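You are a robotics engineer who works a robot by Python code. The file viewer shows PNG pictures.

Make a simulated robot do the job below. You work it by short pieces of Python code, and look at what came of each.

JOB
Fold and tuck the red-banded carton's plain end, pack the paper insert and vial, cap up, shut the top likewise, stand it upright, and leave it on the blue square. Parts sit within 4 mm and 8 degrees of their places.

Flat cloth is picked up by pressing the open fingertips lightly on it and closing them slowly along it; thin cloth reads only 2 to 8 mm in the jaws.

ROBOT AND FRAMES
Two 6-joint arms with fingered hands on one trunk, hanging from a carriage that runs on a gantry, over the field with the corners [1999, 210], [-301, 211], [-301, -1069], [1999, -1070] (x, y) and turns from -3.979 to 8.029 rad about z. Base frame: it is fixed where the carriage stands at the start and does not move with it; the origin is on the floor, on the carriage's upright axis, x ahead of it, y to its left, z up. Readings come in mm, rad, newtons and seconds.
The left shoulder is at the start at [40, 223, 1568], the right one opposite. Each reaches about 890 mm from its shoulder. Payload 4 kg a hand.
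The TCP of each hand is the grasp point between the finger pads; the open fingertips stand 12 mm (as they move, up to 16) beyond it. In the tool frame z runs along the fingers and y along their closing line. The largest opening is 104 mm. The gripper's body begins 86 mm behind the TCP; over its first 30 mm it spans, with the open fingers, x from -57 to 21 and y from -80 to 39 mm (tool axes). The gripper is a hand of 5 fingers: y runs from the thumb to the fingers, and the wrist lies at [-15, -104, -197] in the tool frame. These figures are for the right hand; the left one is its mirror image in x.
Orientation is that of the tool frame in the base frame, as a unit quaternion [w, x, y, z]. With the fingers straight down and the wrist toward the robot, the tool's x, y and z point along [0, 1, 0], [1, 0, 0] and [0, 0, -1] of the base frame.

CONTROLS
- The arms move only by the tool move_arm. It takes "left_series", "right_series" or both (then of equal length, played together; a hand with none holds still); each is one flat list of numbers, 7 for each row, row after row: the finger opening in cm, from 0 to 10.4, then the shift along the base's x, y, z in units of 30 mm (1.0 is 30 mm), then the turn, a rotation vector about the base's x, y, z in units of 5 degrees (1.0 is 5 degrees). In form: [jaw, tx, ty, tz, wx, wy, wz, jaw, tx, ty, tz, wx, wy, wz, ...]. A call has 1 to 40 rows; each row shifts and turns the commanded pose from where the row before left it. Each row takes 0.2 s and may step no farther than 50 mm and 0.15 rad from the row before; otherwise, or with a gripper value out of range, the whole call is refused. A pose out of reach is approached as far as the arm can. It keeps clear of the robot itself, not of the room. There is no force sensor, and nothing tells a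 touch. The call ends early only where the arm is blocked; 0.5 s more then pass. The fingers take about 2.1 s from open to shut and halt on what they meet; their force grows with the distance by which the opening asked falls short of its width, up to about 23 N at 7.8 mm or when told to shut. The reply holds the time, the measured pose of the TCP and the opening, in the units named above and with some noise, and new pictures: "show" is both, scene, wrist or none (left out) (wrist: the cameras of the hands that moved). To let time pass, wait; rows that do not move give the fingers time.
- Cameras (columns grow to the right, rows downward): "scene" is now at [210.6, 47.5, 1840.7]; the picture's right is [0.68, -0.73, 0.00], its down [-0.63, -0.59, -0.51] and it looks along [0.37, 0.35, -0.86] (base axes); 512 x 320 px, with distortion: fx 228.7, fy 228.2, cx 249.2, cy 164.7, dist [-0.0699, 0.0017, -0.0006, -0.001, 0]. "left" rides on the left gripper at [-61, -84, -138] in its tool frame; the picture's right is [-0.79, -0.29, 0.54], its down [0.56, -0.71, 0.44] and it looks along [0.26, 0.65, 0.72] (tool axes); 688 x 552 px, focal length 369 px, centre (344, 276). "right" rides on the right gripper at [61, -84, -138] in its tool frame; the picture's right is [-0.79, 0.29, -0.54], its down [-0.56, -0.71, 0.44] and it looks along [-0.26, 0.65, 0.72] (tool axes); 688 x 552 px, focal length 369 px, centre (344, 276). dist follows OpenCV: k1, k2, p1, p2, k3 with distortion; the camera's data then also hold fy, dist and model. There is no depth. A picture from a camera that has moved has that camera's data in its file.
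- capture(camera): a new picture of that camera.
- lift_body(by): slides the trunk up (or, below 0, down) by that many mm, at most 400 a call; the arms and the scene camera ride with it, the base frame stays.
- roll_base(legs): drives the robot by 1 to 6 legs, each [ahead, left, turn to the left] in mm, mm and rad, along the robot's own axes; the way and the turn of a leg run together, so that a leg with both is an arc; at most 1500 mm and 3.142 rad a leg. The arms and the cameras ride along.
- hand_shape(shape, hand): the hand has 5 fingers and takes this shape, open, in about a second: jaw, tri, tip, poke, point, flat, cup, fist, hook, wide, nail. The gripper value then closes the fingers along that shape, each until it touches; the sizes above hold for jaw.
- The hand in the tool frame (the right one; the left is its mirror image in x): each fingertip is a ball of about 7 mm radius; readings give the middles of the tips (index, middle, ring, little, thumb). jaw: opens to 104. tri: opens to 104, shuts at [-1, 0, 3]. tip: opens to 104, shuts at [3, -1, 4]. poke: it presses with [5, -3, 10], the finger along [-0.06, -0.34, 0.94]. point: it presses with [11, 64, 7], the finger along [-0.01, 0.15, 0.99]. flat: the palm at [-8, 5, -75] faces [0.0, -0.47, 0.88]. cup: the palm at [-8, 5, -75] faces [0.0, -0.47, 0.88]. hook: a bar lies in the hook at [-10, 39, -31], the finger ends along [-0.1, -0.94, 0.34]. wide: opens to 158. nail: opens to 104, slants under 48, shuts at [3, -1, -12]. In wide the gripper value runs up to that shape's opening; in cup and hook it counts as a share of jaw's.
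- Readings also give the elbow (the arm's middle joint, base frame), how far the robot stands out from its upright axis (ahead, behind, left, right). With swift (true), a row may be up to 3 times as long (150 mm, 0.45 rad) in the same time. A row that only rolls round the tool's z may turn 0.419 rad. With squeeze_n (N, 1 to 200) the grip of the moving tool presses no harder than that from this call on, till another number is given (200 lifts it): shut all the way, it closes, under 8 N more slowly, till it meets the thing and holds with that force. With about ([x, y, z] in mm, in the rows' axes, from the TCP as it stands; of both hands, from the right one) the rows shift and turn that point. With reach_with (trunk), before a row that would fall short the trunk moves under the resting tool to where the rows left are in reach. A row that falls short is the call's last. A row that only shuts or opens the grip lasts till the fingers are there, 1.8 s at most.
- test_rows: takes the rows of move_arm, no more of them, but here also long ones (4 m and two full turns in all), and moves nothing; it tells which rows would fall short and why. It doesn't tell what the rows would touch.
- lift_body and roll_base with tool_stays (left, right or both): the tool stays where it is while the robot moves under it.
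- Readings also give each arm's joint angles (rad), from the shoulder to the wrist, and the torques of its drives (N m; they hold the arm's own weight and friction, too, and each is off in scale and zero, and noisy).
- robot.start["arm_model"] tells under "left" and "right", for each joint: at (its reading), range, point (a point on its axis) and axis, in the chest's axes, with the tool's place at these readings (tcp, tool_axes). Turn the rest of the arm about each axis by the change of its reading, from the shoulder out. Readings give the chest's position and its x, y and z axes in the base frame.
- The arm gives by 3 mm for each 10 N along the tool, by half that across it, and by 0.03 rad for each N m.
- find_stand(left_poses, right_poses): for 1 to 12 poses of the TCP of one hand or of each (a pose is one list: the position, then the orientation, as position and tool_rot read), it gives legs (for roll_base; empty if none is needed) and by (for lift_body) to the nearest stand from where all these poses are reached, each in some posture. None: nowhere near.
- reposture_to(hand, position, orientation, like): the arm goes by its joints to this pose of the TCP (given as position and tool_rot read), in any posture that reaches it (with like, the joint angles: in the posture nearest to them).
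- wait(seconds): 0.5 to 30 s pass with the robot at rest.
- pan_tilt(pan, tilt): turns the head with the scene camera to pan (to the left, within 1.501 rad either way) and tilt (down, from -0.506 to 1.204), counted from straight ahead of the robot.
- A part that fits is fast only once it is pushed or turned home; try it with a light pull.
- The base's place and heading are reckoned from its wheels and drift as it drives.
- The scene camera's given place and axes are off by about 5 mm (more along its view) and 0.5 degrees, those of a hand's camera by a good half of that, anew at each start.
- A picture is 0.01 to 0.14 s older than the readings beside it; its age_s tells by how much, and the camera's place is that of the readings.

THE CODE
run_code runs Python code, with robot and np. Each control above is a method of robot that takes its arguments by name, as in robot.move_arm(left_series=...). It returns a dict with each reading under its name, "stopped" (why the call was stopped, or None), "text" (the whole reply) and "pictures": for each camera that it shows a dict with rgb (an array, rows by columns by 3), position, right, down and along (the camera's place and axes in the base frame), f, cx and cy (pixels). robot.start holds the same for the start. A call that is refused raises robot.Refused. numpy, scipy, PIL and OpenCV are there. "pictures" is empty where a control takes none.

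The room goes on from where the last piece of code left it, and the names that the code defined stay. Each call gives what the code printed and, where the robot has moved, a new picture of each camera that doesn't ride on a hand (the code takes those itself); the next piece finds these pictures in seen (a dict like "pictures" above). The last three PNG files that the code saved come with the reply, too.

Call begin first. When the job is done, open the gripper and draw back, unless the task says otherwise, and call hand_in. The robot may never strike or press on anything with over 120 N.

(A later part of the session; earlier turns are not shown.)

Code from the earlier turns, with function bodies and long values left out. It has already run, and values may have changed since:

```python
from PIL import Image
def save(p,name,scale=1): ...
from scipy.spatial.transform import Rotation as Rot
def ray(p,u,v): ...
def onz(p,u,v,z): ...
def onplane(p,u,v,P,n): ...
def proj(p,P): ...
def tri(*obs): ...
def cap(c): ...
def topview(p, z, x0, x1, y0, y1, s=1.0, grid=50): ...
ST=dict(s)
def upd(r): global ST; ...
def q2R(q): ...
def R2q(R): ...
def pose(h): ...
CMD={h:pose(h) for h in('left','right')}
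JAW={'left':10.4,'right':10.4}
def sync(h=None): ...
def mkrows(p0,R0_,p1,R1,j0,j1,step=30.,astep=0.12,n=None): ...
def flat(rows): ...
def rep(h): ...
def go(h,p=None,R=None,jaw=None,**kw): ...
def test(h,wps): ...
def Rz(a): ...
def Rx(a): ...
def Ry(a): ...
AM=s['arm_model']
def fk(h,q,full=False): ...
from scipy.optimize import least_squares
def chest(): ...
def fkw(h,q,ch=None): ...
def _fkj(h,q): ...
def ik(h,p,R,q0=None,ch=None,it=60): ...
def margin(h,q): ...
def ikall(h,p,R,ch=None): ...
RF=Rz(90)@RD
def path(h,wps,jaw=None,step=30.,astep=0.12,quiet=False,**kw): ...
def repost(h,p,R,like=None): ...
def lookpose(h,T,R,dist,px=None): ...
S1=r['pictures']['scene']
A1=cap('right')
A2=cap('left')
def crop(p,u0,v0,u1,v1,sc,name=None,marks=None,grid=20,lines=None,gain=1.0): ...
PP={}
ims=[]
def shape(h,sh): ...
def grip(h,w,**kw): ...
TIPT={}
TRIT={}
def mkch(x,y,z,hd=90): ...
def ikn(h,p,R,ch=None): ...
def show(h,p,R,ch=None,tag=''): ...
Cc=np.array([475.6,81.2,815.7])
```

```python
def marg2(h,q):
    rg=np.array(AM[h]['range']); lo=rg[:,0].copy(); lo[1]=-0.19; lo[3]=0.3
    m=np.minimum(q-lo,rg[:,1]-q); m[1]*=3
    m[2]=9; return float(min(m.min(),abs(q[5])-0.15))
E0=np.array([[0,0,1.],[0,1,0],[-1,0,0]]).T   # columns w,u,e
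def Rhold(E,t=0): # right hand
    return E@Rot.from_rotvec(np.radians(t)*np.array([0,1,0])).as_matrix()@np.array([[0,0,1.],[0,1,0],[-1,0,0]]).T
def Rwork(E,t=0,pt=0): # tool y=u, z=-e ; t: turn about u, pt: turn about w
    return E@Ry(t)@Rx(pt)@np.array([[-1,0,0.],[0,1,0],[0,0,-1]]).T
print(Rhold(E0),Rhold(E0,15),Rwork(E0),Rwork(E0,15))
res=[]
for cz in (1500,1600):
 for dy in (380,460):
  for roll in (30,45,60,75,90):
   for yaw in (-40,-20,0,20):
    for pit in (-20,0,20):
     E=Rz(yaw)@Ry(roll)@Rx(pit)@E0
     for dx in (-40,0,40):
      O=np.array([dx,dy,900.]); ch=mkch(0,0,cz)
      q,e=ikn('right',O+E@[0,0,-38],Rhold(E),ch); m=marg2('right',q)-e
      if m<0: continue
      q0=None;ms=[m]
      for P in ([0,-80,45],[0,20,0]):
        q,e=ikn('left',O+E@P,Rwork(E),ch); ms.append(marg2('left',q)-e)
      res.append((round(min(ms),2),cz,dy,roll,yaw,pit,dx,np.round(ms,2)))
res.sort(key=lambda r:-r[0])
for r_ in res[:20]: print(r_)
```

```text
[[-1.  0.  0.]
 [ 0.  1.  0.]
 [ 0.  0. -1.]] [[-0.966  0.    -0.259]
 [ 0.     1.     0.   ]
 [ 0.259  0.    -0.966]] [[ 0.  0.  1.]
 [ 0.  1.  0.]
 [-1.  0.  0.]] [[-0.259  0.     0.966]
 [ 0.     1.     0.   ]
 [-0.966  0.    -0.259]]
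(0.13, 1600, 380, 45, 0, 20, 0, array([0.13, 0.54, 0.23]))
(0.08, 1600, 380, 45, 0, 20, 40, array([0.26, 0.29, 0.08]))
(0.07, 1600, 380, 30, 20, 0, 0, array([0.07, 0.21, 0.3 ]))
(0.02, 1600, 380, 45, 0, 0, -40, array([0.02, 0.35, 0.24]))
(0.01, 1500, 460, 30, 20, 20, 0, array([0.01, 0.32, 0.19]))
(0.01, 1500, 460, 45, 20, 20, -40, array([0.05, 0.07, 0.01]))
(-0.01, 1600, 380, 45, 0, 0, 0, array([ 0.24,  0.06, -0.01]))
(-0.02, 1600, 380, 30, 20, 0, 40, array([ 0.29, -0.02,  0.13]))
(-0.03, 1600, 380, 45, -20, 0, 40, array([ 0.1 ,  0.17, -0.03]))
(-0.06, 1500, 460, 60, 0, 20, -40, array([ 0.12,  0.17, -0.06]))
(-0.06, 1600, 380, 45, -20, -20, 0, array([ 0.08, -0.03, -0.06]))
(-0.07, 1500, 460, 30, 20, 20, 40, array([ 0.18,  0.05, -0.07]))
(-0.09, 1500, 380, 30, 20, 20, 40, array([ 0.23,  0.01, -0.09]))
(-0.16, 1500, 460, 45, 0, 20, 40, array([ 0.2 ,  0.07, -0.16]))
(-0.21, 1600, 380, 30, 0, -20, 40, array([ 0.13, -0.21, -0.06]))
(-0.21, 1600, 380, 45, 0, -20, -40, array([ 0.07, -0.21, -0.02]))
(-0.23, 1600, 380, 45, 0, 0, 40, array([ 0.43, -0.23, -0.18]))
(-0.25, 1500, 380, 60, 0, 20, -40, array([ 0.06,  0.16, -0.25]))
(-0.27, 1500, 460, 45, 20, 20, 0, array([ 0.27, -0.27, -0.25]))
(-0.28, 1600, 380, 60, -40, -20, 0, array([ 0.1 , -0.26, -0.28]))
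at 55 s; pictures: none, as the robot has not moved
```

```python
from scipy.optimize import minimize
def evalcfg(x,th,tw,verbose=False):
    cz,dy,dx,roll,yaw,pit=x
    E=Rz(yaw)@Ry(roll)@Rx(pit)@E0; O=np.array([dx,dy,900.]); ch=mkch(0,0,cz); ms=[]
    q,e=ikn('right',O+E@[0,0,-38],Rhold(E,th),ch); ms.append(marg2('right',q)-e/30)
    if verbose: print('R',q.round(2),round(e,1))
    for P in ([0,-80,55],[0,20,0]):
        q,e=ikn('left',O+E@P,Rwork(E,tw),ch); ms.append(marg2('left',q)-e/30)
        if verbose: print('L',q.round(2),round(e,1))
    return min(ms)
for th,tw in((0,0),(0,-20),(15,-20)):
  for x0 in ([1350,620,0,40,0,0],[1500,520,0,40,0,20]):
    sc=np.array([50,50,30,10,10,10.])
    f=lambda z:-evalcfg(x0+z*sc,th,tw)+max(0,(x0+z*sc)[0]-1600)*0.01
    o=minimize(f,np.zeros(6),method='Nelder-Mead',options={'maxfev':200,'initial_simplex':np.vstack([np.zeros(6),np.eye(6)])})
    x=x0+o.x*sc; print(th,tw,x.round(0),round(-o.fun,2)); evalcfg(x,th,tw,True)
```

```text
0 0 [1380.  682.   -9.   39.   -0.   -6.] 0.07
R [ 0.88 -0.17  0.    0.38  0.67 -0.7  -0.1 ] 0.1
L [ 0.34 -0.17  0.    1.44  0.54 -1.07  0.32] 0.0
L [ 0.89 -0.15  0.    0.37  0.87 -0.63 -0.06] 0.1
0 0 [1582.  370.   -6.   35.   22.   32.] 0.45
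R [ 0.01 -0.04  0.    0.76  2.16 -0.68 -1.88] 0.0
L [-0.23  0.03  0.    0.94  2.25 -0.87 -1.79] 0.0
L [ 0.02 -0.04  0.    0.78  2.16 -0.78 -1.73] 0.0
0 -20 [1389.  659.  -15.   55.   -3.   -4.] 0.22
R [ 0.73 -0.12  0.    0.52  1.06 -0.69 -0.26] 0.1
L [ 0.28 -0.12  0.    1.48  0.73 -1.06  0.22] 0.0
L [ 0.78 -0.11  0.    0.52  1.04 -0.73 -0.2 ] 0.1
0 -20 [1537.  343.   -1.   39.   30.   45.] 0.55
R [-0.09 -0.01  0.    0.86  2.3  -0.88 -1.91] 0.1
L [-0.21  0.07  0.    0.88  2.26 -1.17 -1.78] 0.1
L [-0.02 -0.01  0.    0.85  2.15 -1.04 -1.67] 0.0
15 -20 [1467.  551.  -12.   47.    3.    9.] 0.42
R [ 0.38 -0.05  0.    0.72  1.6  -0.7  -0.76] 0.0
L [ 0.    0.    0.    1.45  1.27 -0.89 -0.29] 0.0
L [ 0.46 -0.05  0.    0.72  1.46 -0.81 -0.65] 0.1
15 -20 [1543.  354.   -8.   41.   16.   25.] 0.56
R [-0.03 -0.    0.    0.88  2.   -0.84 -1.4 ] 0.0
L [-0.29  0.08  0.    1.16  2.08 -0.98 -1.29] 0.0
L [ 0.01 -0.    0.    0.87  2.01 -0.95 -1.3 ] 0.0
at 55 s; pictures: none, as the robot has not moved
```

```python
r=upd(robot.lift_body(by=70)); sync()
r=upd(robot.pan_tilt(pan=1.4,tilt=0.9)); F1=r['pictures']['scene']; save(F1,'a.png',2)
print(F1['position'],ST['left_elbow'],ST['stands out'])
```

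```text
[ 425.6 -258.9 1790.4] [349.1, -295.7, 1185.6] [572.0, 94.0, 288.0, 286.0]
at 61 s; pictures: scene, a.png
```

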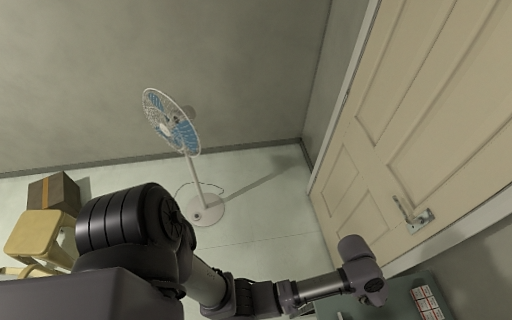

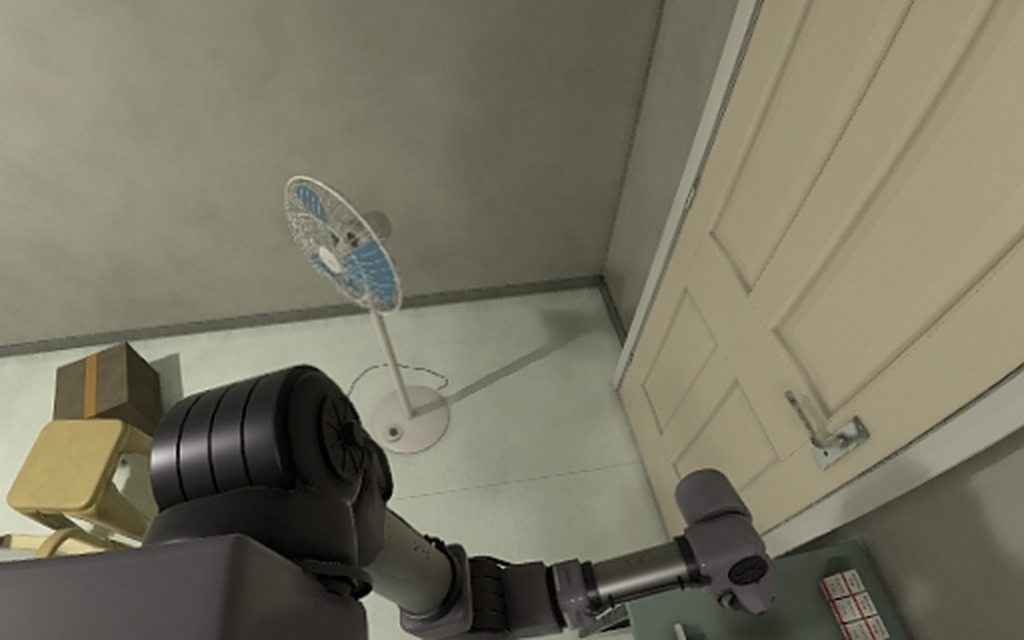

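```python
r=upd(robot.pan_tilt(pan=-0.2,tilt=1.2))
go('left',[250,20,1030],Rz(-30)@RF)
r=upd(robot.roll_base(legs=[[0,220,0]])); sync(); print(ST['robot x, y, heading'],ST['chest position'])
H=19.1;LEN=68.5;LID=37.2;TK=12.8;DF=13.
def endwire(th=90,ph=0,d1=0,d2=0):
    # local coords (w,u,e); th: lid angle above the rim plane; ph: tuck fold; d1,d2: dust fold (+w,-w)
    t=np.radians(th);p=np.radians(th-ph)
    c=np.array([-H+LID*np.cos(t),LID*np.sin(t)]); tp=c+TK*np.array([np.cos(p),np.sin(p)])
    L=[[[H,-H,0],[H,*c],[-H,*c],[-H,-H,0]],[[H-1,*c],[H-4,*tp],[-H+4,*tp],[-H+1,*c]]]
    for sg,d in((1,d1),(-1,d2)):
        a=np.radians(d); w=sg*(H-DF*np.sin(a)); e=DF*np.cos(a)
        L.append([[sg*H,-16.5,0],[w,-11,e],[w,16.5,e],[sg*H,16.5,0]])
    return [np.array(l,float) for l in L]
def bodywire():
    sq=np.array([[H,H,0],[H,-H,0],[-H,-H,0],[-H,H,0],[H,H,0]],float)
    return [sq,sq-[0,0,LEN]]+[np.array([q,q-[0,0,LEN]]) for q in sq[:4]]
def tf(O,E,Ls): return [O+l@E.T for l in Ls]
Eb=Rz(-6.2)@E0; Cc=np.array([475.6,81.2,815.7]); Ob=Cc+Eb@[0,0,LEN/2]
Rg=Rhold(Eb,10); Pg=Ob+Eb@[0,0,-38]-Rg@[0,0,3.5]
grip('right',7.5)
show('right',Pg,Rg)
print(test('right',[(Pg+[0,0,110],Rg),(Pg,Rg)]))
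go('right',Pg+[0,0,110],Rg)
B1=cap('right'); crop(B1,120,150,420,552,2.5,'a.png',lines=tf(Ob,Eb,bodywire()+endwire(96,0,8,8)))
```

```text
left pos [ 251.7   22.1 1030.8] err [1.7 2.1 0.8] aerr [ 0.2 -0.2  0.1] w 0.0 t 66.2
[291.5, -434.2, 1.596] [291.8, -435.5, 1507.0]
 right [ 0.19 -0.09  0.    0.92 -0.05 -0.45  0.22] err 0.0 m 0.31
every row is in reach
right fingertips at the last pose, as now bent (base frame): [[475.0, 125.0, 816.0], [494.0, 123.0, 813.0], [515.0, 70.0, 868.0], [531.0, 65.0, 872.0], [475.0, 36.0, 816.0]]
right pos [481.2  80.  927.9] err [ 1.268 -0.729 -1.247] aerr [-0.2  0.  -0.2] w 75.6 t 72.3
at 72 s; pictures: scene, a.png
```

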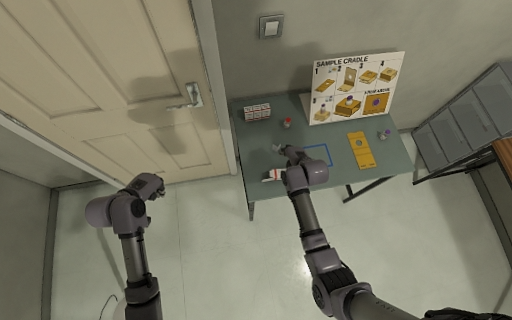

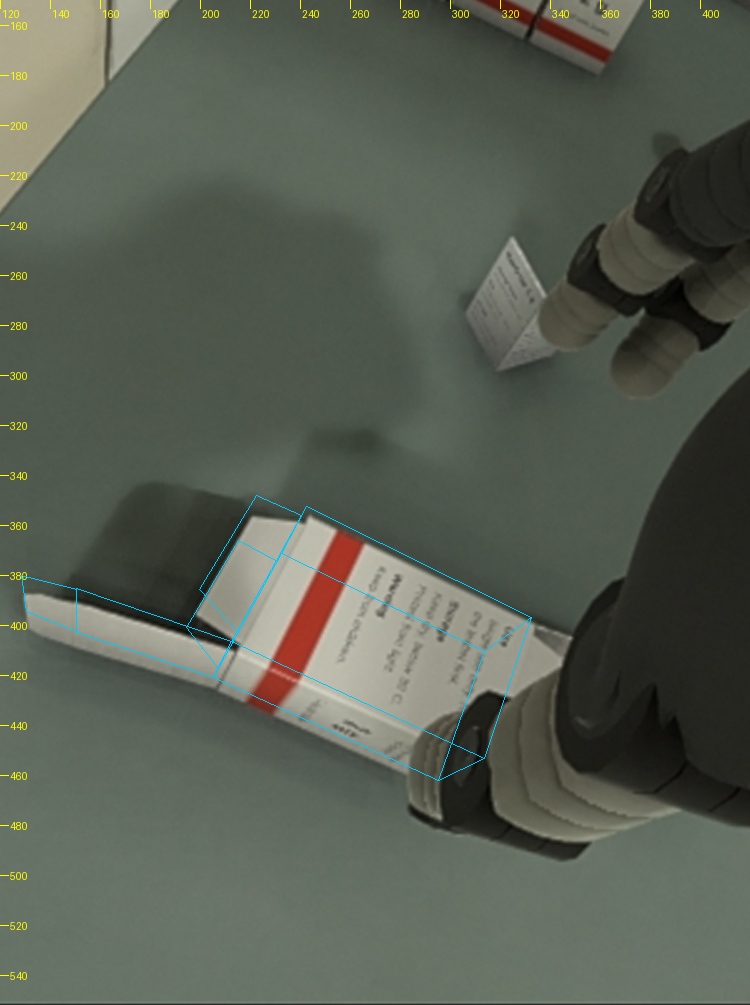

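```python
a=onz(B1,243.3,355.8,834.7); b=onz(B1,334,401,835)
print(a-PP['b+y'],b-PP['t+y'])
dd=((a-PP['b+y'])+(b-PP['t+y']))/2; dd[2]=0
Ob=Ob+dd; Pg=Ob+Eb@[0,0,-38]-Rg@[0,0,3.5]
go('right',Pg+[0,0,40],Rg,jaw=6.5)
go('right',Pg,Rg,step=10)
B2=cap('right'); crop(B2,60,150,460,500,2.5,'a.png',lines=tf(Ob,Eb,bodywire()+endwire(96,0,8,8)))
```

```text
[ 1.377 -1.915  0.113] [ 1.642 -2.281 -0.229]
right pos [482.8  80.6 857.7] err [ 1.358  1.969 -1.447] aerr [-0.1 -0.1 -0. ] w 65.8 t 75.6
right pos [480.9  80.1 817. ] err [-0.542  1.469 -2.147] aerr [-0.1 -0.1 -0. ] w 65.1 t 77.0
at 77 s; pictures: scene, a.png
```

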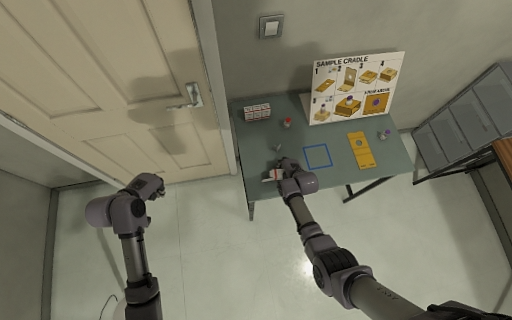

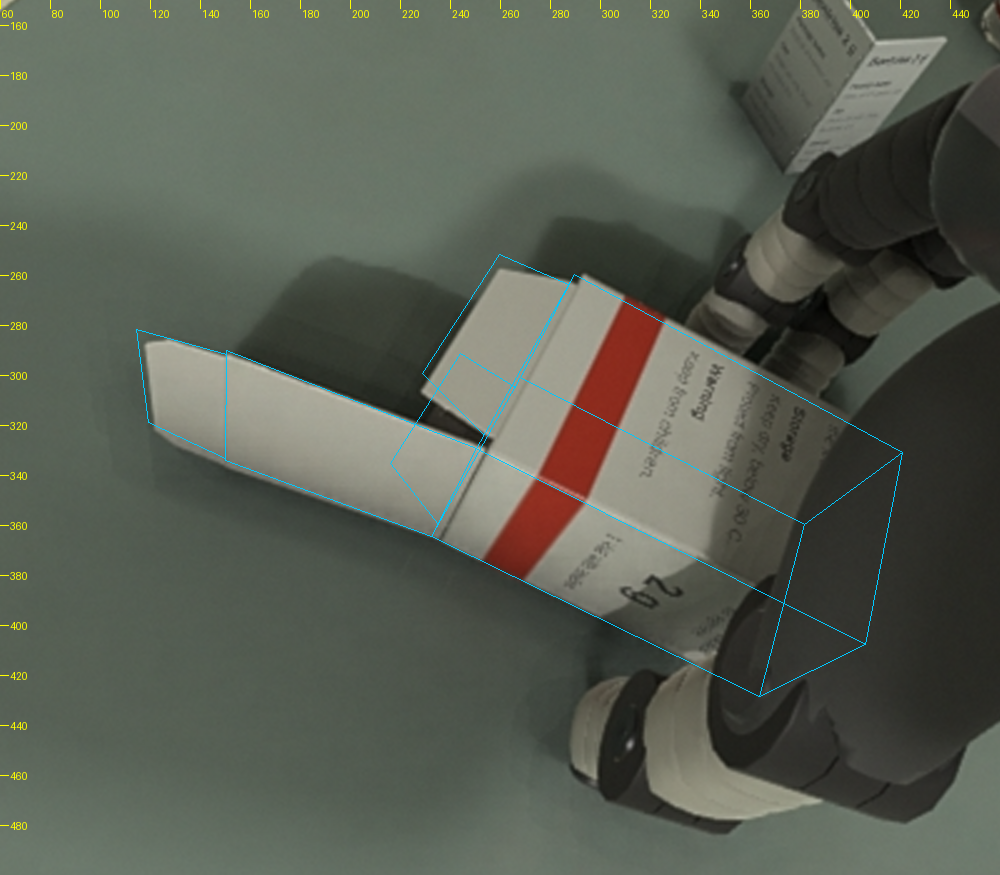

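```python
def wait(t=0.5): return upd(robot.wait(seconds=t))
wait(0.5); rep('right')
OFF={'left':np.zeros(3),'right':np.zeros(3)}
def fine(h,p,R=None,tol=0.6,n=3,quiet=True):
    # closed-loop correction of the position in free air
    p=np.array(p,float)
    for i in range(n):
        e=p-pose(h)[0]
        if np.linalg.norm(e)<tol: break
        go(h,CMD[h][0]+e,R,quiet=True)
    print(h,'fine err',pose(h)[0]-p)
fine('right',Pg)
r=grip('right',2.5,squeeze_n=6); wait(1.0)
print(ST['right_gripper_width'],ST['right_fingertips']); rep('right')
B3=cap('right'); crop(B3,60,150,460,500,2.5,'a.png',lines=tf(Ob,Eb,bodywire()+endwire(96,0,8,8)))
```

```text
right pos [480.9  80.  817. ] err [-0.542  1.369 -2.147] aerr [-0.1 -0.1 -0. ] w 65.1 t 79.6
right fine err [-0.242 -0.231 -0.547]
33.7 [[8.0, 23.7, 3.5], [-10.1, 22.2, 4.3], [-26.3, -4.2, -65.7], [-43.3, -6.7, -70.0], [-0.9, -26.4, 2.8]]
right pos [481.2  78.6 818.9] err [-1.067  0.676 -0.787] aerr [-0.1 -0.1 -0. ] w 33.7 t 84.2
at 84 s; pictures: scene, a.png
```

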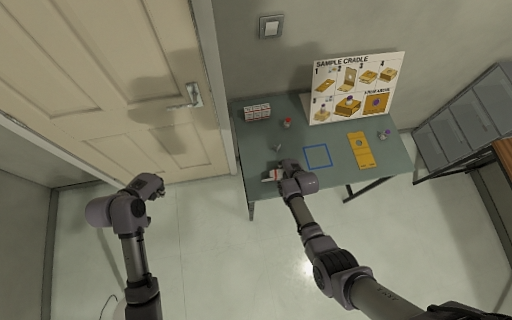

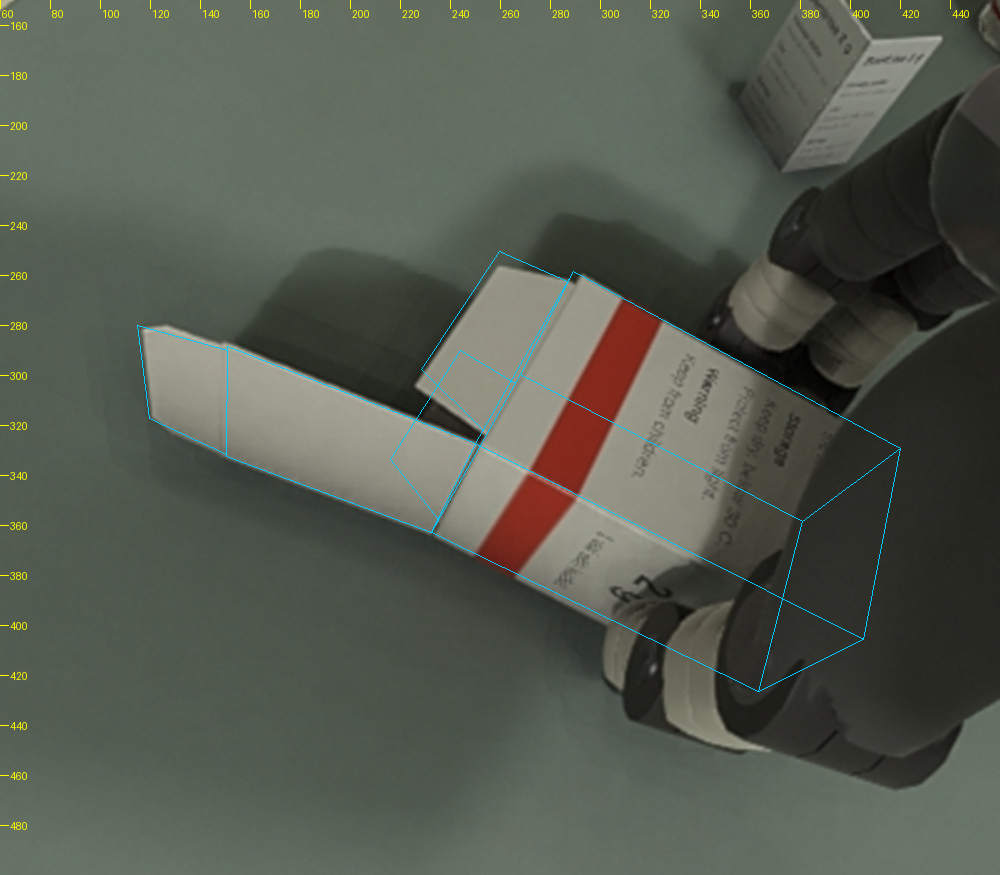

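```python
p,R=pose('right'); HOLD={'h':'right','O':R.T@(Ob-p),'E':R.T@Eb}
def cart():
    p,R=pose(HOLD['h']); return p+R@HOLD['O'],R@HOLD['E']
go('right',CMD['right'][0]+[0,0,30],step=8)
go('right',CMD['right'][0]+[0,-10,60],step=15)
B4=cap('right'); crop(B4,60,150,460,500,2.5,'a.png',lines=tf(*cart(),bodywire()+endwire(96,0,8,8)))
print(ST['right_gripper_width'])
```

```text
right pos [482.5  77.8 847.7] err [ 0.233 -0.124 -1.987] aerr [-0.1 -0.1 -0.1] w 33.7 t 87.5
right pos [482.   66.7 911.3] err [-0.267 -1.224  1.613] aerr [ 0.  -0.1 -0. ] w 33.4 t 89.0
33.4
at 89 s; pictures: scene, a.png
```

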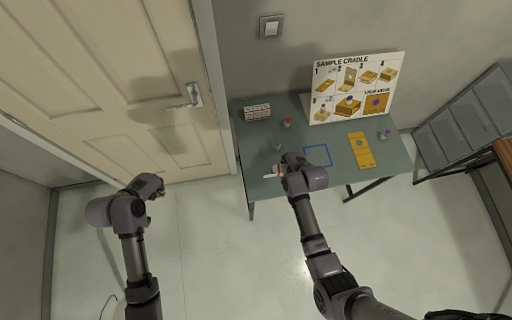

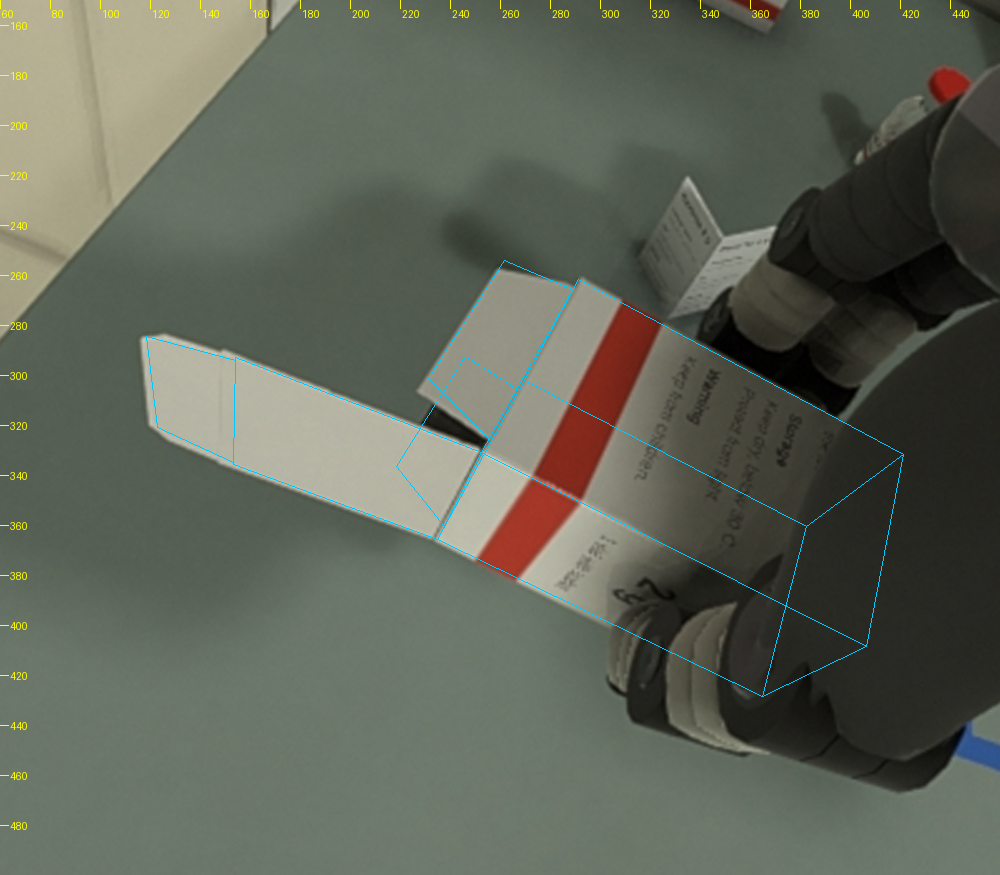

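```python
def holdpose(O,E):
    R=E@HOLD['E'].T; return O-R@HOLD['O'],R
Ew=Ry(47)@Rx(10)@E0
ch=mkch(470,-435,1507)
for Ow in ([460,70,930],[460,100,930],[450,80,930]):
    Ow=np.array(Ow,float); show('right',*holdpose(Ow,Ew),ch)
    for P in ([0,-80,55],[0,20,0],[0,-40,100]): show('left',Ow+Ew@P,Rwork(Ew,-20),ch)
r=upd(robot.roll_base(legs=[[0,-180,0]])); sync(); print(ST['robot x, y, heading'],ST['chest position'],pose('right')[0],pose('left')[0])
r=upd(robot.pan_tilt(pan=0,tilt=1.2))
```

```text
right [ 0.1  -0.12  0.    1.14  1.27 -0.59 -0.5 ] err 0.0 m 0.28
 left [-0.07  0.03  0.    1.49  1.35 -0.95 -0.37] err 0.1 m 0.44
 left [ 0.32 -0.05  0.    0.89  1.42 -0.88 -0.62] err 0.0 m 0.35
 left [ 0.    0.09  0.    1.53  1.33 -0.98 -0.24] err 0.0 m 0.49
 right [ 0.21 -0.1   0.    1.    1.33 -0.58 -0.55] err 0.1 m 0.30
 left [ 0.02  0.03  0.    1.39  1.35 -0.95 -0.38] err 0.1 m 0.43
 left [ 0.51 -0.03  0.    0.58  1.54 -0.87 -0.78] err 0.1 m 0.37
 left [ 0.1   0.08  0.    1.42  1.33 -0.99 -0.26] err 0.1 m 0.49
 right [ 0.14 -0.13  0.    1.09  1.27 -0.57 -0.52] err 0.0 m 0.27
 left [-0.04  0.06  0.    1.46  1.37 -0.95 -0.38] err 0.0 m 0.46
 left [ 0.37 -0.03  0.    0.82  1.46 -0.89 -0.65] err 0.0 m 0.37
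 left [ 0.04  0.11  0.    1.49  1.36 -0.99 -0.25] err 0.1 m 0.51
[472.1, -428.1, 1.595] [469.2, -430.3, 1508.2] [660.2  72.3 910.3] [ 214.7   22.  1030.4]
at 94 s; pictures: scene
```

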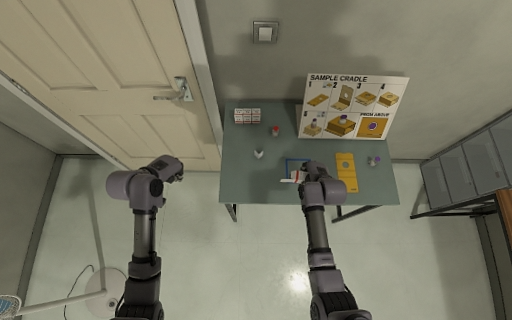

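```python
Ow=np.array([468,80,930.]); p,R=holdpose(Ow,Ew); print(p)
wps=[([620,p[1],p[2]+10],R),(p,R)]
print(test('right',wps))
path('right',wps)
shape('left','tip')
Rl=Rwork(Ew,-20); pl=Ow+Ew@[0,0,0]-Rl@[0,0,110]
print(pl,test('left',[(pl,Rl)]))
go('left',pl,Rl)
def both(name='a.png',lines=None,marks=None,sc=2.4,cr=(60,180,400,470),cl=None):
    global PR,PL
    PR=cap('right');PL=cap('left'); O,E=cart()
    def cc(p,c):
        if c is None:
            u,v=proj(p,O+E@[0,0,12]); c=(u-130,v-145,u+130,v+145); c=tuple(int(x) for x in c)
        return crop(p,*c,sc,lines=lines,marks=marks)
    a=cc(PR,cr);b=cc(PL,cl)
    im=Image.new('RGB',(a.width+b.width,max(a.height,b.height))); im.paste(a,(0,0)); im.paste(b,(a.width,0)); im.save(name)
def tips(h):
    p,R=pose(h); return p+np.array(ST[h+'_fingertips'])@R.T
both(lines=tf(*cart(),bodywire()+endwire(96,0,8,8)),marks=tips('left'))
Image.fromarray(np.hstack([PR['rgb'],PL['rgb']]).astype(np.uint8)).save('b.png')
```

```text
[496.466  79.388 904.08 ]
every row is in reach
right fingertips at the last pose, as now bent (base frame): [[492.0, 102.0, 912.0], [502.0, 102.0, 896.0], [566.0, 65.0, 917.0], [577.0, 61.0, 905.0], [490.0, 54.0, 901.0]]
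right pos [499.6  79.2 903.4] err [ 3.134 -0.188 -0.68 ] aerr [-0.  -0.  -0.3] w 31.4 t 99.1
tip 95.5 [[-9.9, 52.6, 4.8], [10.2, -3.7, -47.2], [26.0, -6.5, -56.5], [42.4, -9.6, -61.3], [-0.7, -58.0, 2.0]]
[370.407  86.533 980.329] every row is in reach
left fingertips at the last pose, as now bent (base frame): [[386.0, 138.0, 995.0], [324.0, 86.0, 993.0], [308.0, 86.0, 982.0], [296.0, 87.0, 971.0], [365.0, 27.0, 973.0]]
left pos [369.   84.4 981.9] err [-1.407 -2.133  1.571] aerr [ 0.1  0.1 -0. ] w 97.9 t 102.7
at 103 s; pictures: scene, a.png, b.png
```

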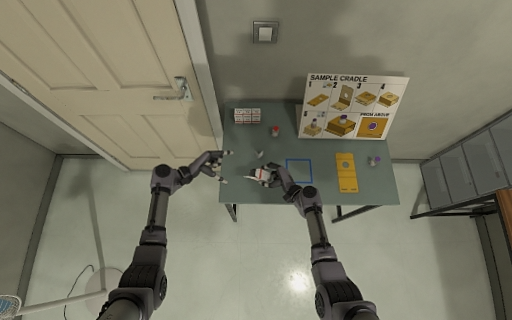

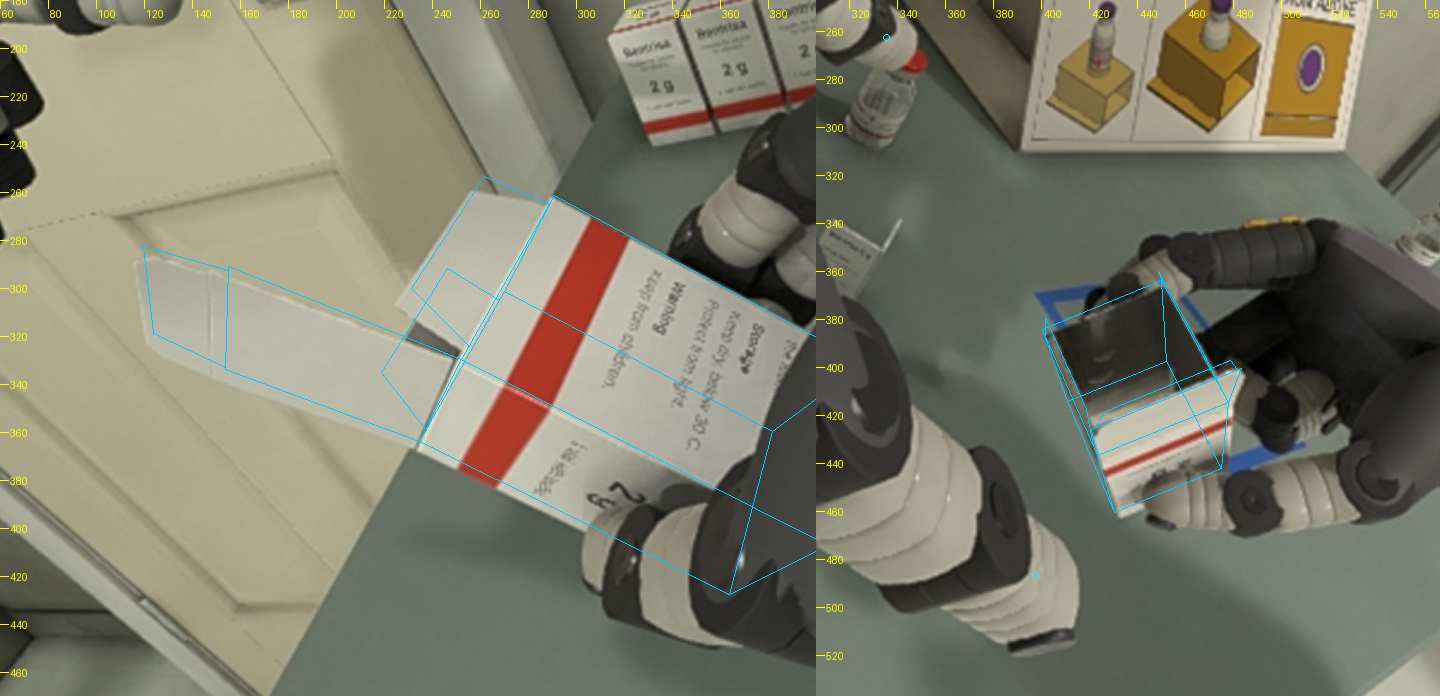

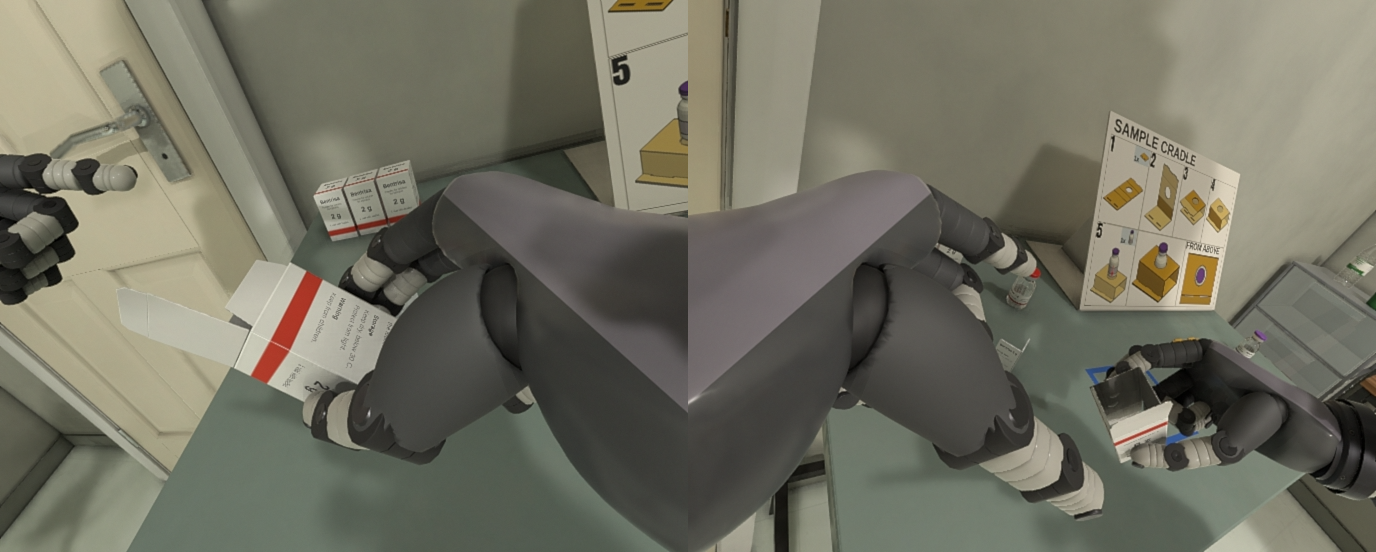

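```python
wait(2); print(ST['right_gripper_width'],ST['right_fingertips'])
PR=cap('right');PL=cap('left')
crop(PR,100,240,340,400,6,'a.png',grid=10)
crop(PL,385,345,505,475,8,'b.png',grid=10)
crop(PR,60,140,160,210,8,'c.png',grid=10,marks=tips('left'))
print(proj(PR,tips('left')[0]))
```

```text
32.0 [[7.6, 22.0, 4.9], [-10.3, 22.1, 4.5], [-26.3, -4.2, -65.7], [-43.3, -6.7, -70.0], [1.0, -26.3, 2.9]]
[118.372 176.711]
at 105 s; pictures: scene, a.png, b.png, c.png
```

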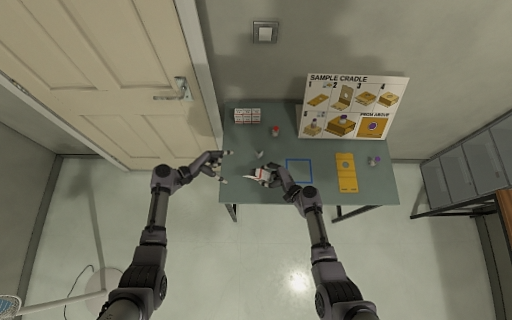

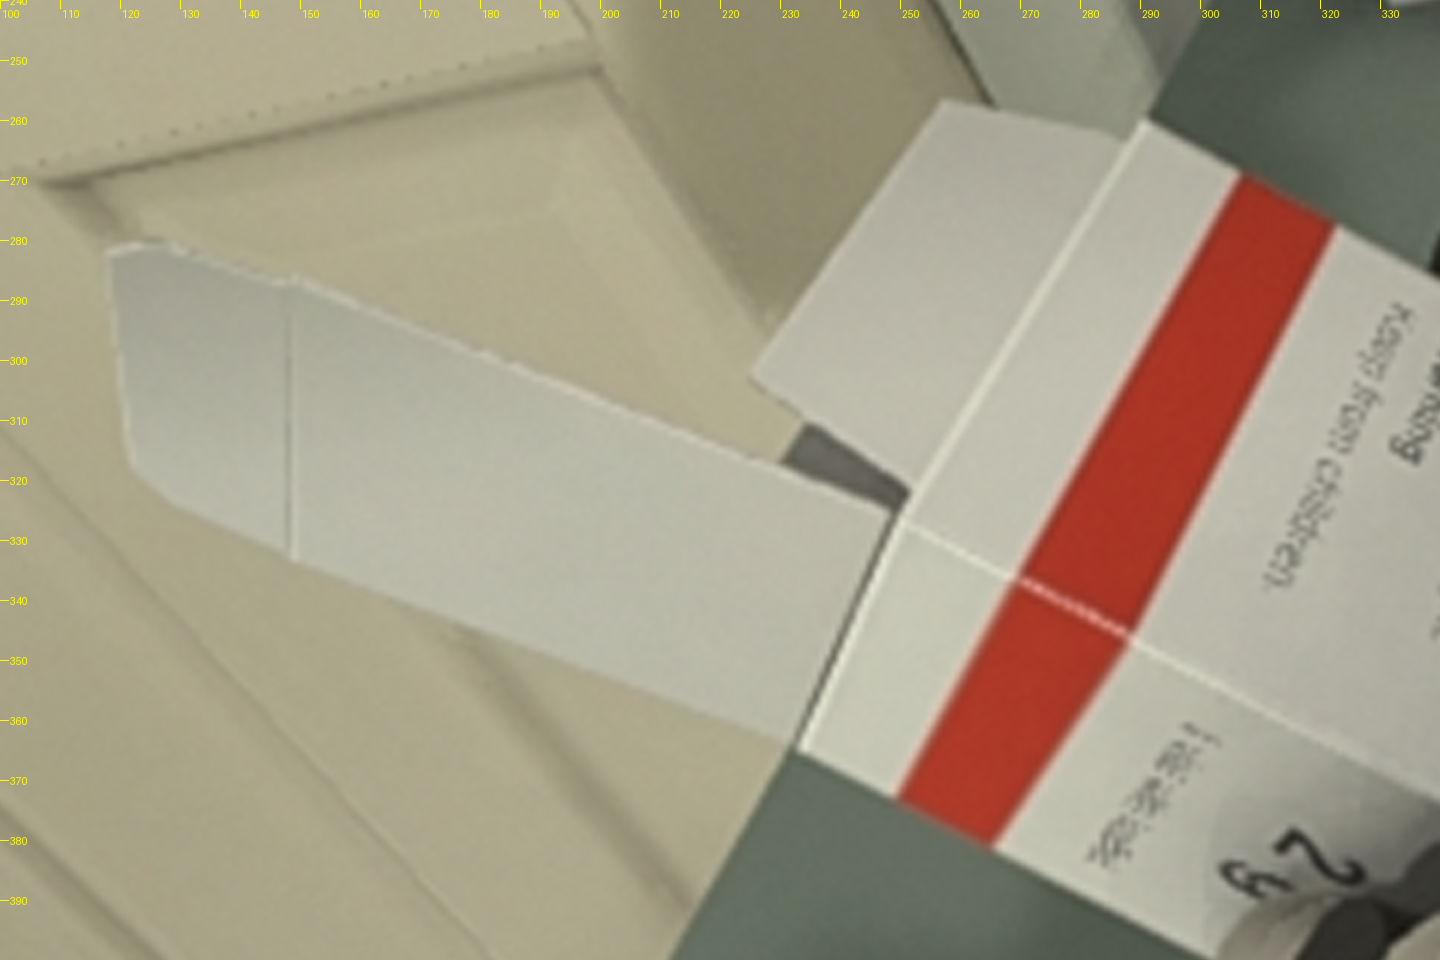

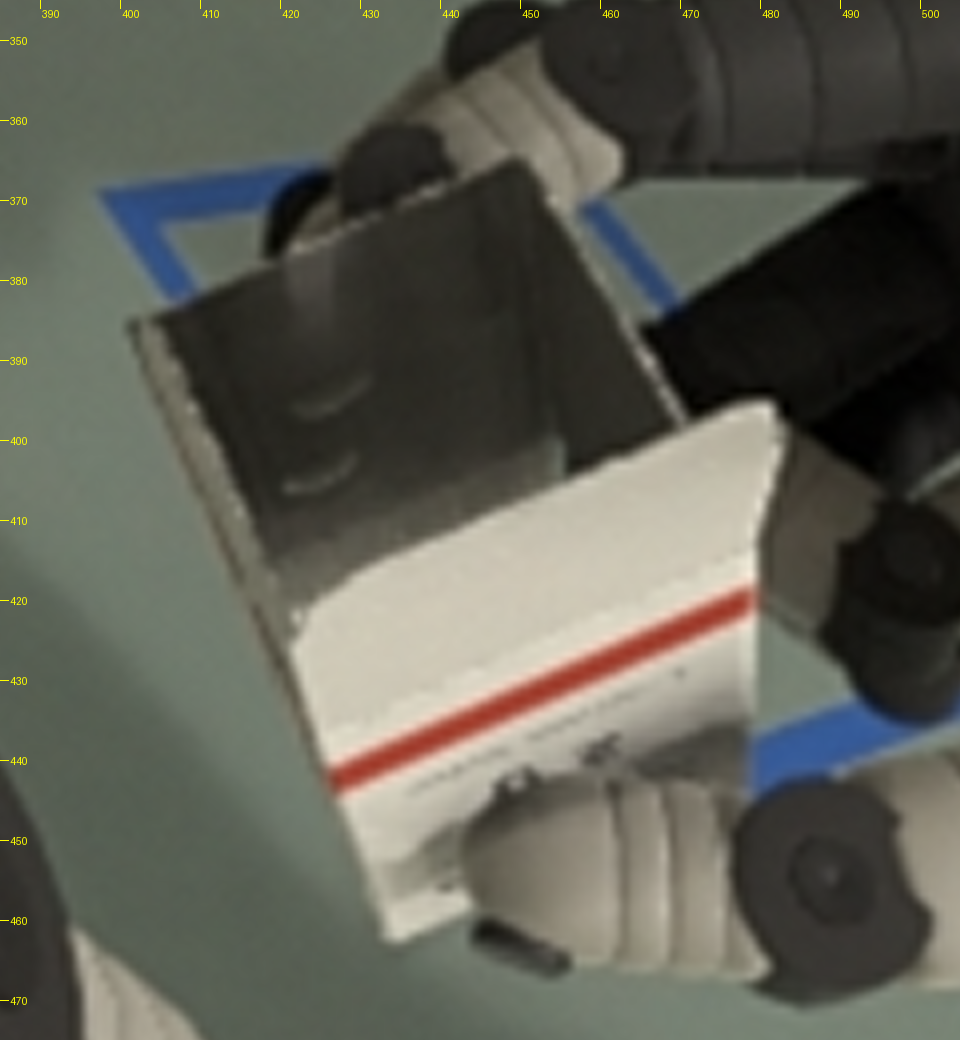

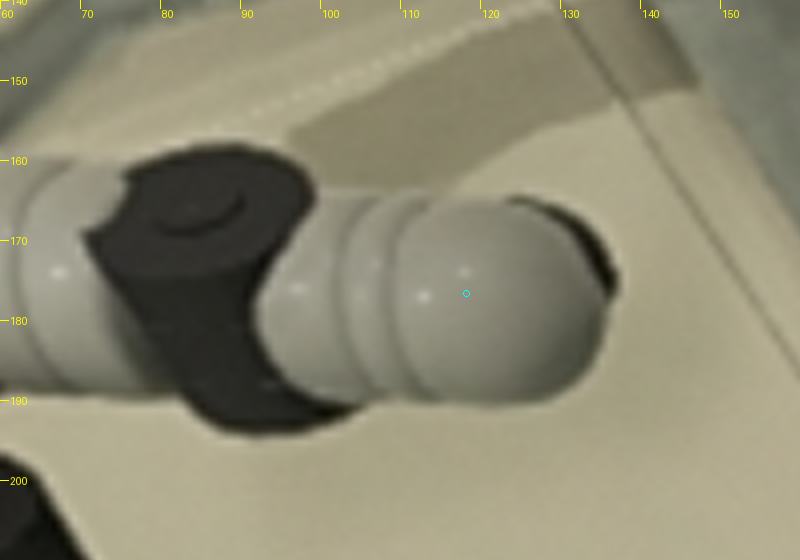

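```python
def redc(p):
    a=np.asarray(p['rgb']).astype(float); m=np.clip((a[...,0]-a[...,1]-30)/60,0,1); m[:255]=0; m[:,340:]=0; m[400:]=0; m[:,:230]=0
    V,U=np.mgrid[:m.shape[0],:m.shape[1]]; u=(m*U).sum()/m.sum(); v=(m*V).sum()/m.sum()
    c=np.cov(np.stack([U.ravel(),V.ravel()]),aweights=m.ravel()+1e-12); w,e=np.linalg.eigh(c)
    return round(u,2),round(v,2),round(np.degrees(np.arctan(e[0,1]/e[1,1])),2)
for i in range(8):
    wait(1); p=cap('right'); f=np.array(ST['right_fingertips']); print(ST['clock'],ST['right_gripper_width'],f[0],f[1],f[4],redc(p))
```

```text
105.7 33.3 [ 8.4 21.1  3.6] [-10.3  22.1   4.5] [ -0.5 -25.8   3.8] (np.float64(289.58), np.float64(327.46), np.float64(-29.67))
106.7 33.3 [ 8.4 21.1  3.6] [-10.3  22.1   4.5] [ -0.5 -25.8   3.8] (np.float64(289.58), np.float64(327.45), np.float64(-29.68))
107.7 33.3 [ 8.4 21.1  3.6] [-10.3  22.1   4.5] [ -0.5 -25.8   3.8] (np.float64(289.58), np.float64(327.45), np.float64(-29.68))
108.7 33.3 [ 8.4 21.1  3.6] [-10.3  22.1   4.5] [ -0.5 -25.8   3.8] (np.float64(289.57), np.float64(327.46), np.float64(-29.68))
109.7 33.7 [ 8.4 21.1  3.6] [-10.3  22.1   4.5] [ -0.5 -25.8   3.8] (np.float64(289.74), np.float64(326.99), np.float64(-29.74))
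110.7 32.9 [ 7.9 23.   4.9] [-10.3  22.1   4.5] [ -0.5 -25.8   3.8] (np.float64(287.63), np.float64(326.89), np.float64(-28.66))
111.7 32.9 [ 7.9 23.   4.9] [-10.3  22.1   4.5] [ -0.5 -25.8   3.8] (np.float64(287.63), np.float64(326.88), np.float64(-28.66))
112.7 32.9 [ 7.9 23.   4.9] [-10.3  22.1   4.5] [ -0.5 -25.8   3.8] (np.float64(287.62), np.float64(326.9), np.float64(-28.66))
at 113 s; pictures: scene
```

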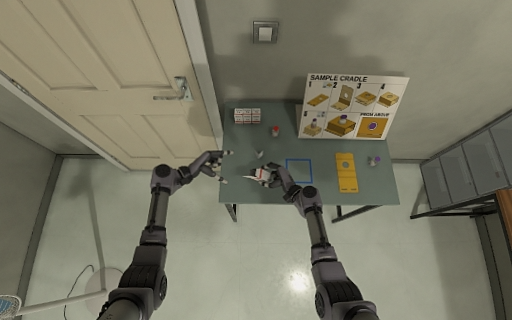

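```python
O0,Ec0=cart()
def res(x):
    O=O0+x[:3]; E=Ec0@Rot.from_rotvec(x[3:6]).as_matrix(); b1,b2,th,ph,L,T,wt,d,DFl,u1,u2=x[6:17]; dl=x[17:20]
    t=np.radians(th);p=np.radians(th-ph); c=np.array([-H+L*np.cos(t),L*np.sin(t)]); tp=c+T*np.array([np.cos(p),np.sin(p)])
    a=np.radians(d);w=H-DFl*np.sin(a);e=DFl*np.cos(a)
    obs=[([H,H,0],(290.8,259.8)),([H,-H,0],(250,326)),([-H,-H,0],(232.6,365)),([H-.5,*c],(148.5,286.5)),([-H+.5,*c],(148.5,333)),([wt,*tp],(117.5,282)),([-wt,*tp],(121.5,317.5)),
     ([w,u1,e],(257,256.5)),([w,u2,e],(224.8,302.5)),([H,H,-b1],(307,268.5)),([H,H,-b2],(322.5,277)),([H,-H,-b1],(269.7,336.2)),([H,-H,-b2],(288.5,346)),([-H,-H,-b1],(249,373)),([-H,-H,-b2],(265.3,381.3))]
    r=[proj(PR,O+E@np.array(P))-uv for P,uv in obs]
    obs=[([-H,H,0],(400.8,385.2)),([H,H,0],(449.8,364.5)),([-H,-H,-LEN],(433.2,463)),([wt,*tp],(481,395)),([-wt,*tp],(429.5,416.5))]
    r+=[proj(PL,O+dl+E@np.array(P))-uv for P,uv in obs]
    return np.r_[np.concatenate(r),dl*0.1,(d-8)*0.1]
o=least_squares(res,np.r_[np.zeros(6),7,14,96,0,37,13,15,8,13,13,-14,0,0,0])
print(o.x,np.abs(o.fun).max(),np.degrees(o.x[3:6]))
O=O0+o.x[:3]; E=Ec0@Rot.from_rotvec(o.x[3:6]).as_matrix()
print('local shift',Ec0.T@o.x[:3],'left cam offset local',Ec0.T@o.x[17:20])
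```

```text
[  0.999  -1.474   1.759  -0.02   -0.01    0.03    8.093  16.118  96.767   0.605  38.114  11.224  14.347   8.     13.278  13.038 -14.125  -3.407
   0.088   1.148] 1.8517678428763702 [-1.151 -0.595  1.704]
local shift [ 2.161 -1.112  0.601] left cam offset local [-1.695 -0.222  3.164]
at 113 s; pictures: none, as the robot has not moved
```

```python
p,R=pose('right'); HOLD['O']=R.T@(O-p); HOLD['E']=R.T@E
LID=38.;TK=11.5;DF=13.3
def endwire(th=90,ph=0,d1=0,d2=0):
    t=np.radians(th);p=np.radians(th-ph)
    c=np.array([-H+LID*np.cos(t),LID*np.sin(t)]); tp=c+TK*np.array([np.cos(p),np.sin(p)])
    L=[[[H,-H,0],[H,*c],[-H,*c],[-H,-H,0]],[[H-1,*c],[H-4.7,*tp],[-H+4.7,*tp],[-H+1,*c]]]
    for sg,d in((1,d1),(-1,d2)):
        a=np.radians(d); w=sg*(H-DF*np.sin(a)); e=DF*np.cos(a)
        L.append([[sg*H,-17,0],[w,-14,e],[w,13,e],[sg*H,17,0]])
    return [np.array(l,float) for l in L]
WK={'h':'left','cor':np.zeros(3)}
def wpose(P,fi,R):
    O,E=cart(); return O+E@(np.array(P,float)+WK['cor'])-R@np.array(ST[WK['h']+'_fingertips'][fi])
def loc(fi):
    O,E=cart(); return E.T@(tips(WK['h'])[fi]-O)-WK['cor']
def fpath(Ps,fi,R,step=4.,**kw):
    r=path(WK['h'],[(wpose(P,fi,R),R) for P in Ps],step=step,quiet=True,**kw); print('finger',fi,'at',loc(fi).round(1),'asked',np.round(Ps[-1],1),'t',ST['clock']); return r
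def ball(p,C,r=7.3):
    d=C-np.array(p['position']); d/=np.linalg.norm(d); a=np.cross(d,[0,0,1.]); a/=np.linalg.norm(a); b=np.cross(d,a)
    return np.array([C+r*(np.cos(t)*a+np.sin(t)*b) for t in np.linspace(0,2*np.pi,25)])
def both(name='a.png',ang=None,sc=3.2,body=True,fis=(0,4),cr=(105,215,335,420),ctr=(0,0,12),wire=True):
    global PR,PL
    PR=cap('right');PL=cap('left'); O,E=cart(); ims=[]
    ph,pw=(PR,PL) if HOLD['h']=='right' else (PL,PR)
    for p,c in((ph,cr),(pw,None)):
        if c is None:
            u,v=proj(p,O+E@np.array(ctr,float)); c=tuple(int(x) for x in (u-110,v-102,u+110,v+103))
        L=[]
        if wire:
            L=tf(O,E,(bodywire()[:1] if body else [])+(endwire(*ang) if ang is not None else []))
            L+=[ball(p,tips(WK['h'])[f]-E@WK['cor']) for f in fis]
        ims.append(crop(p,*c,sc,lines=L))
    a,b=ims; im=Image.new('RGB',(a.width+b.width,max(a.height,b.height))); im.paste(a,(0,0)); im.paste(b,(a.width,0)); im.save(name)
O,E=cart(); Rl=Rwork(E,-15)
print(test('left',[(wpose(P,4,Rl),Rl) for P in ([0,2,90],[32,2,30],[32,2,10],[7,2,-3],[-32,2,10])]))
fpath([[10,5,85],[33,3,30]],4,Rl,step=15)
fpath([[33,2,12]],4,Rl)
both(ang=(96.7,0,8,8))
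```

```text
left hand would fall short: row 5 (row 5: the arm is stretched; short by 11.0 mm and 0.0 rad; the last pose is in reach with the trunk moved by -100.0 mm; with reach_with the robot looks for a place from which the rows are in reach)
left fingertips at the last pose, as now bent (base frame): [[462.0, 192.0, 934.0], [402.0, 141.0, 939.0], [386.0, 140.0, 930.0], [372.0, 141.0, 920.0], [443.0, 85.0, 917.0]]
finger 4 at [32.6  3.5 30.6] asked [33  3 30] t 115.3
finger 4 at [33.8 -0.1 13.1] asked [33  2 12] t 116.7
at 117 s; pictures: scene, a.png
```

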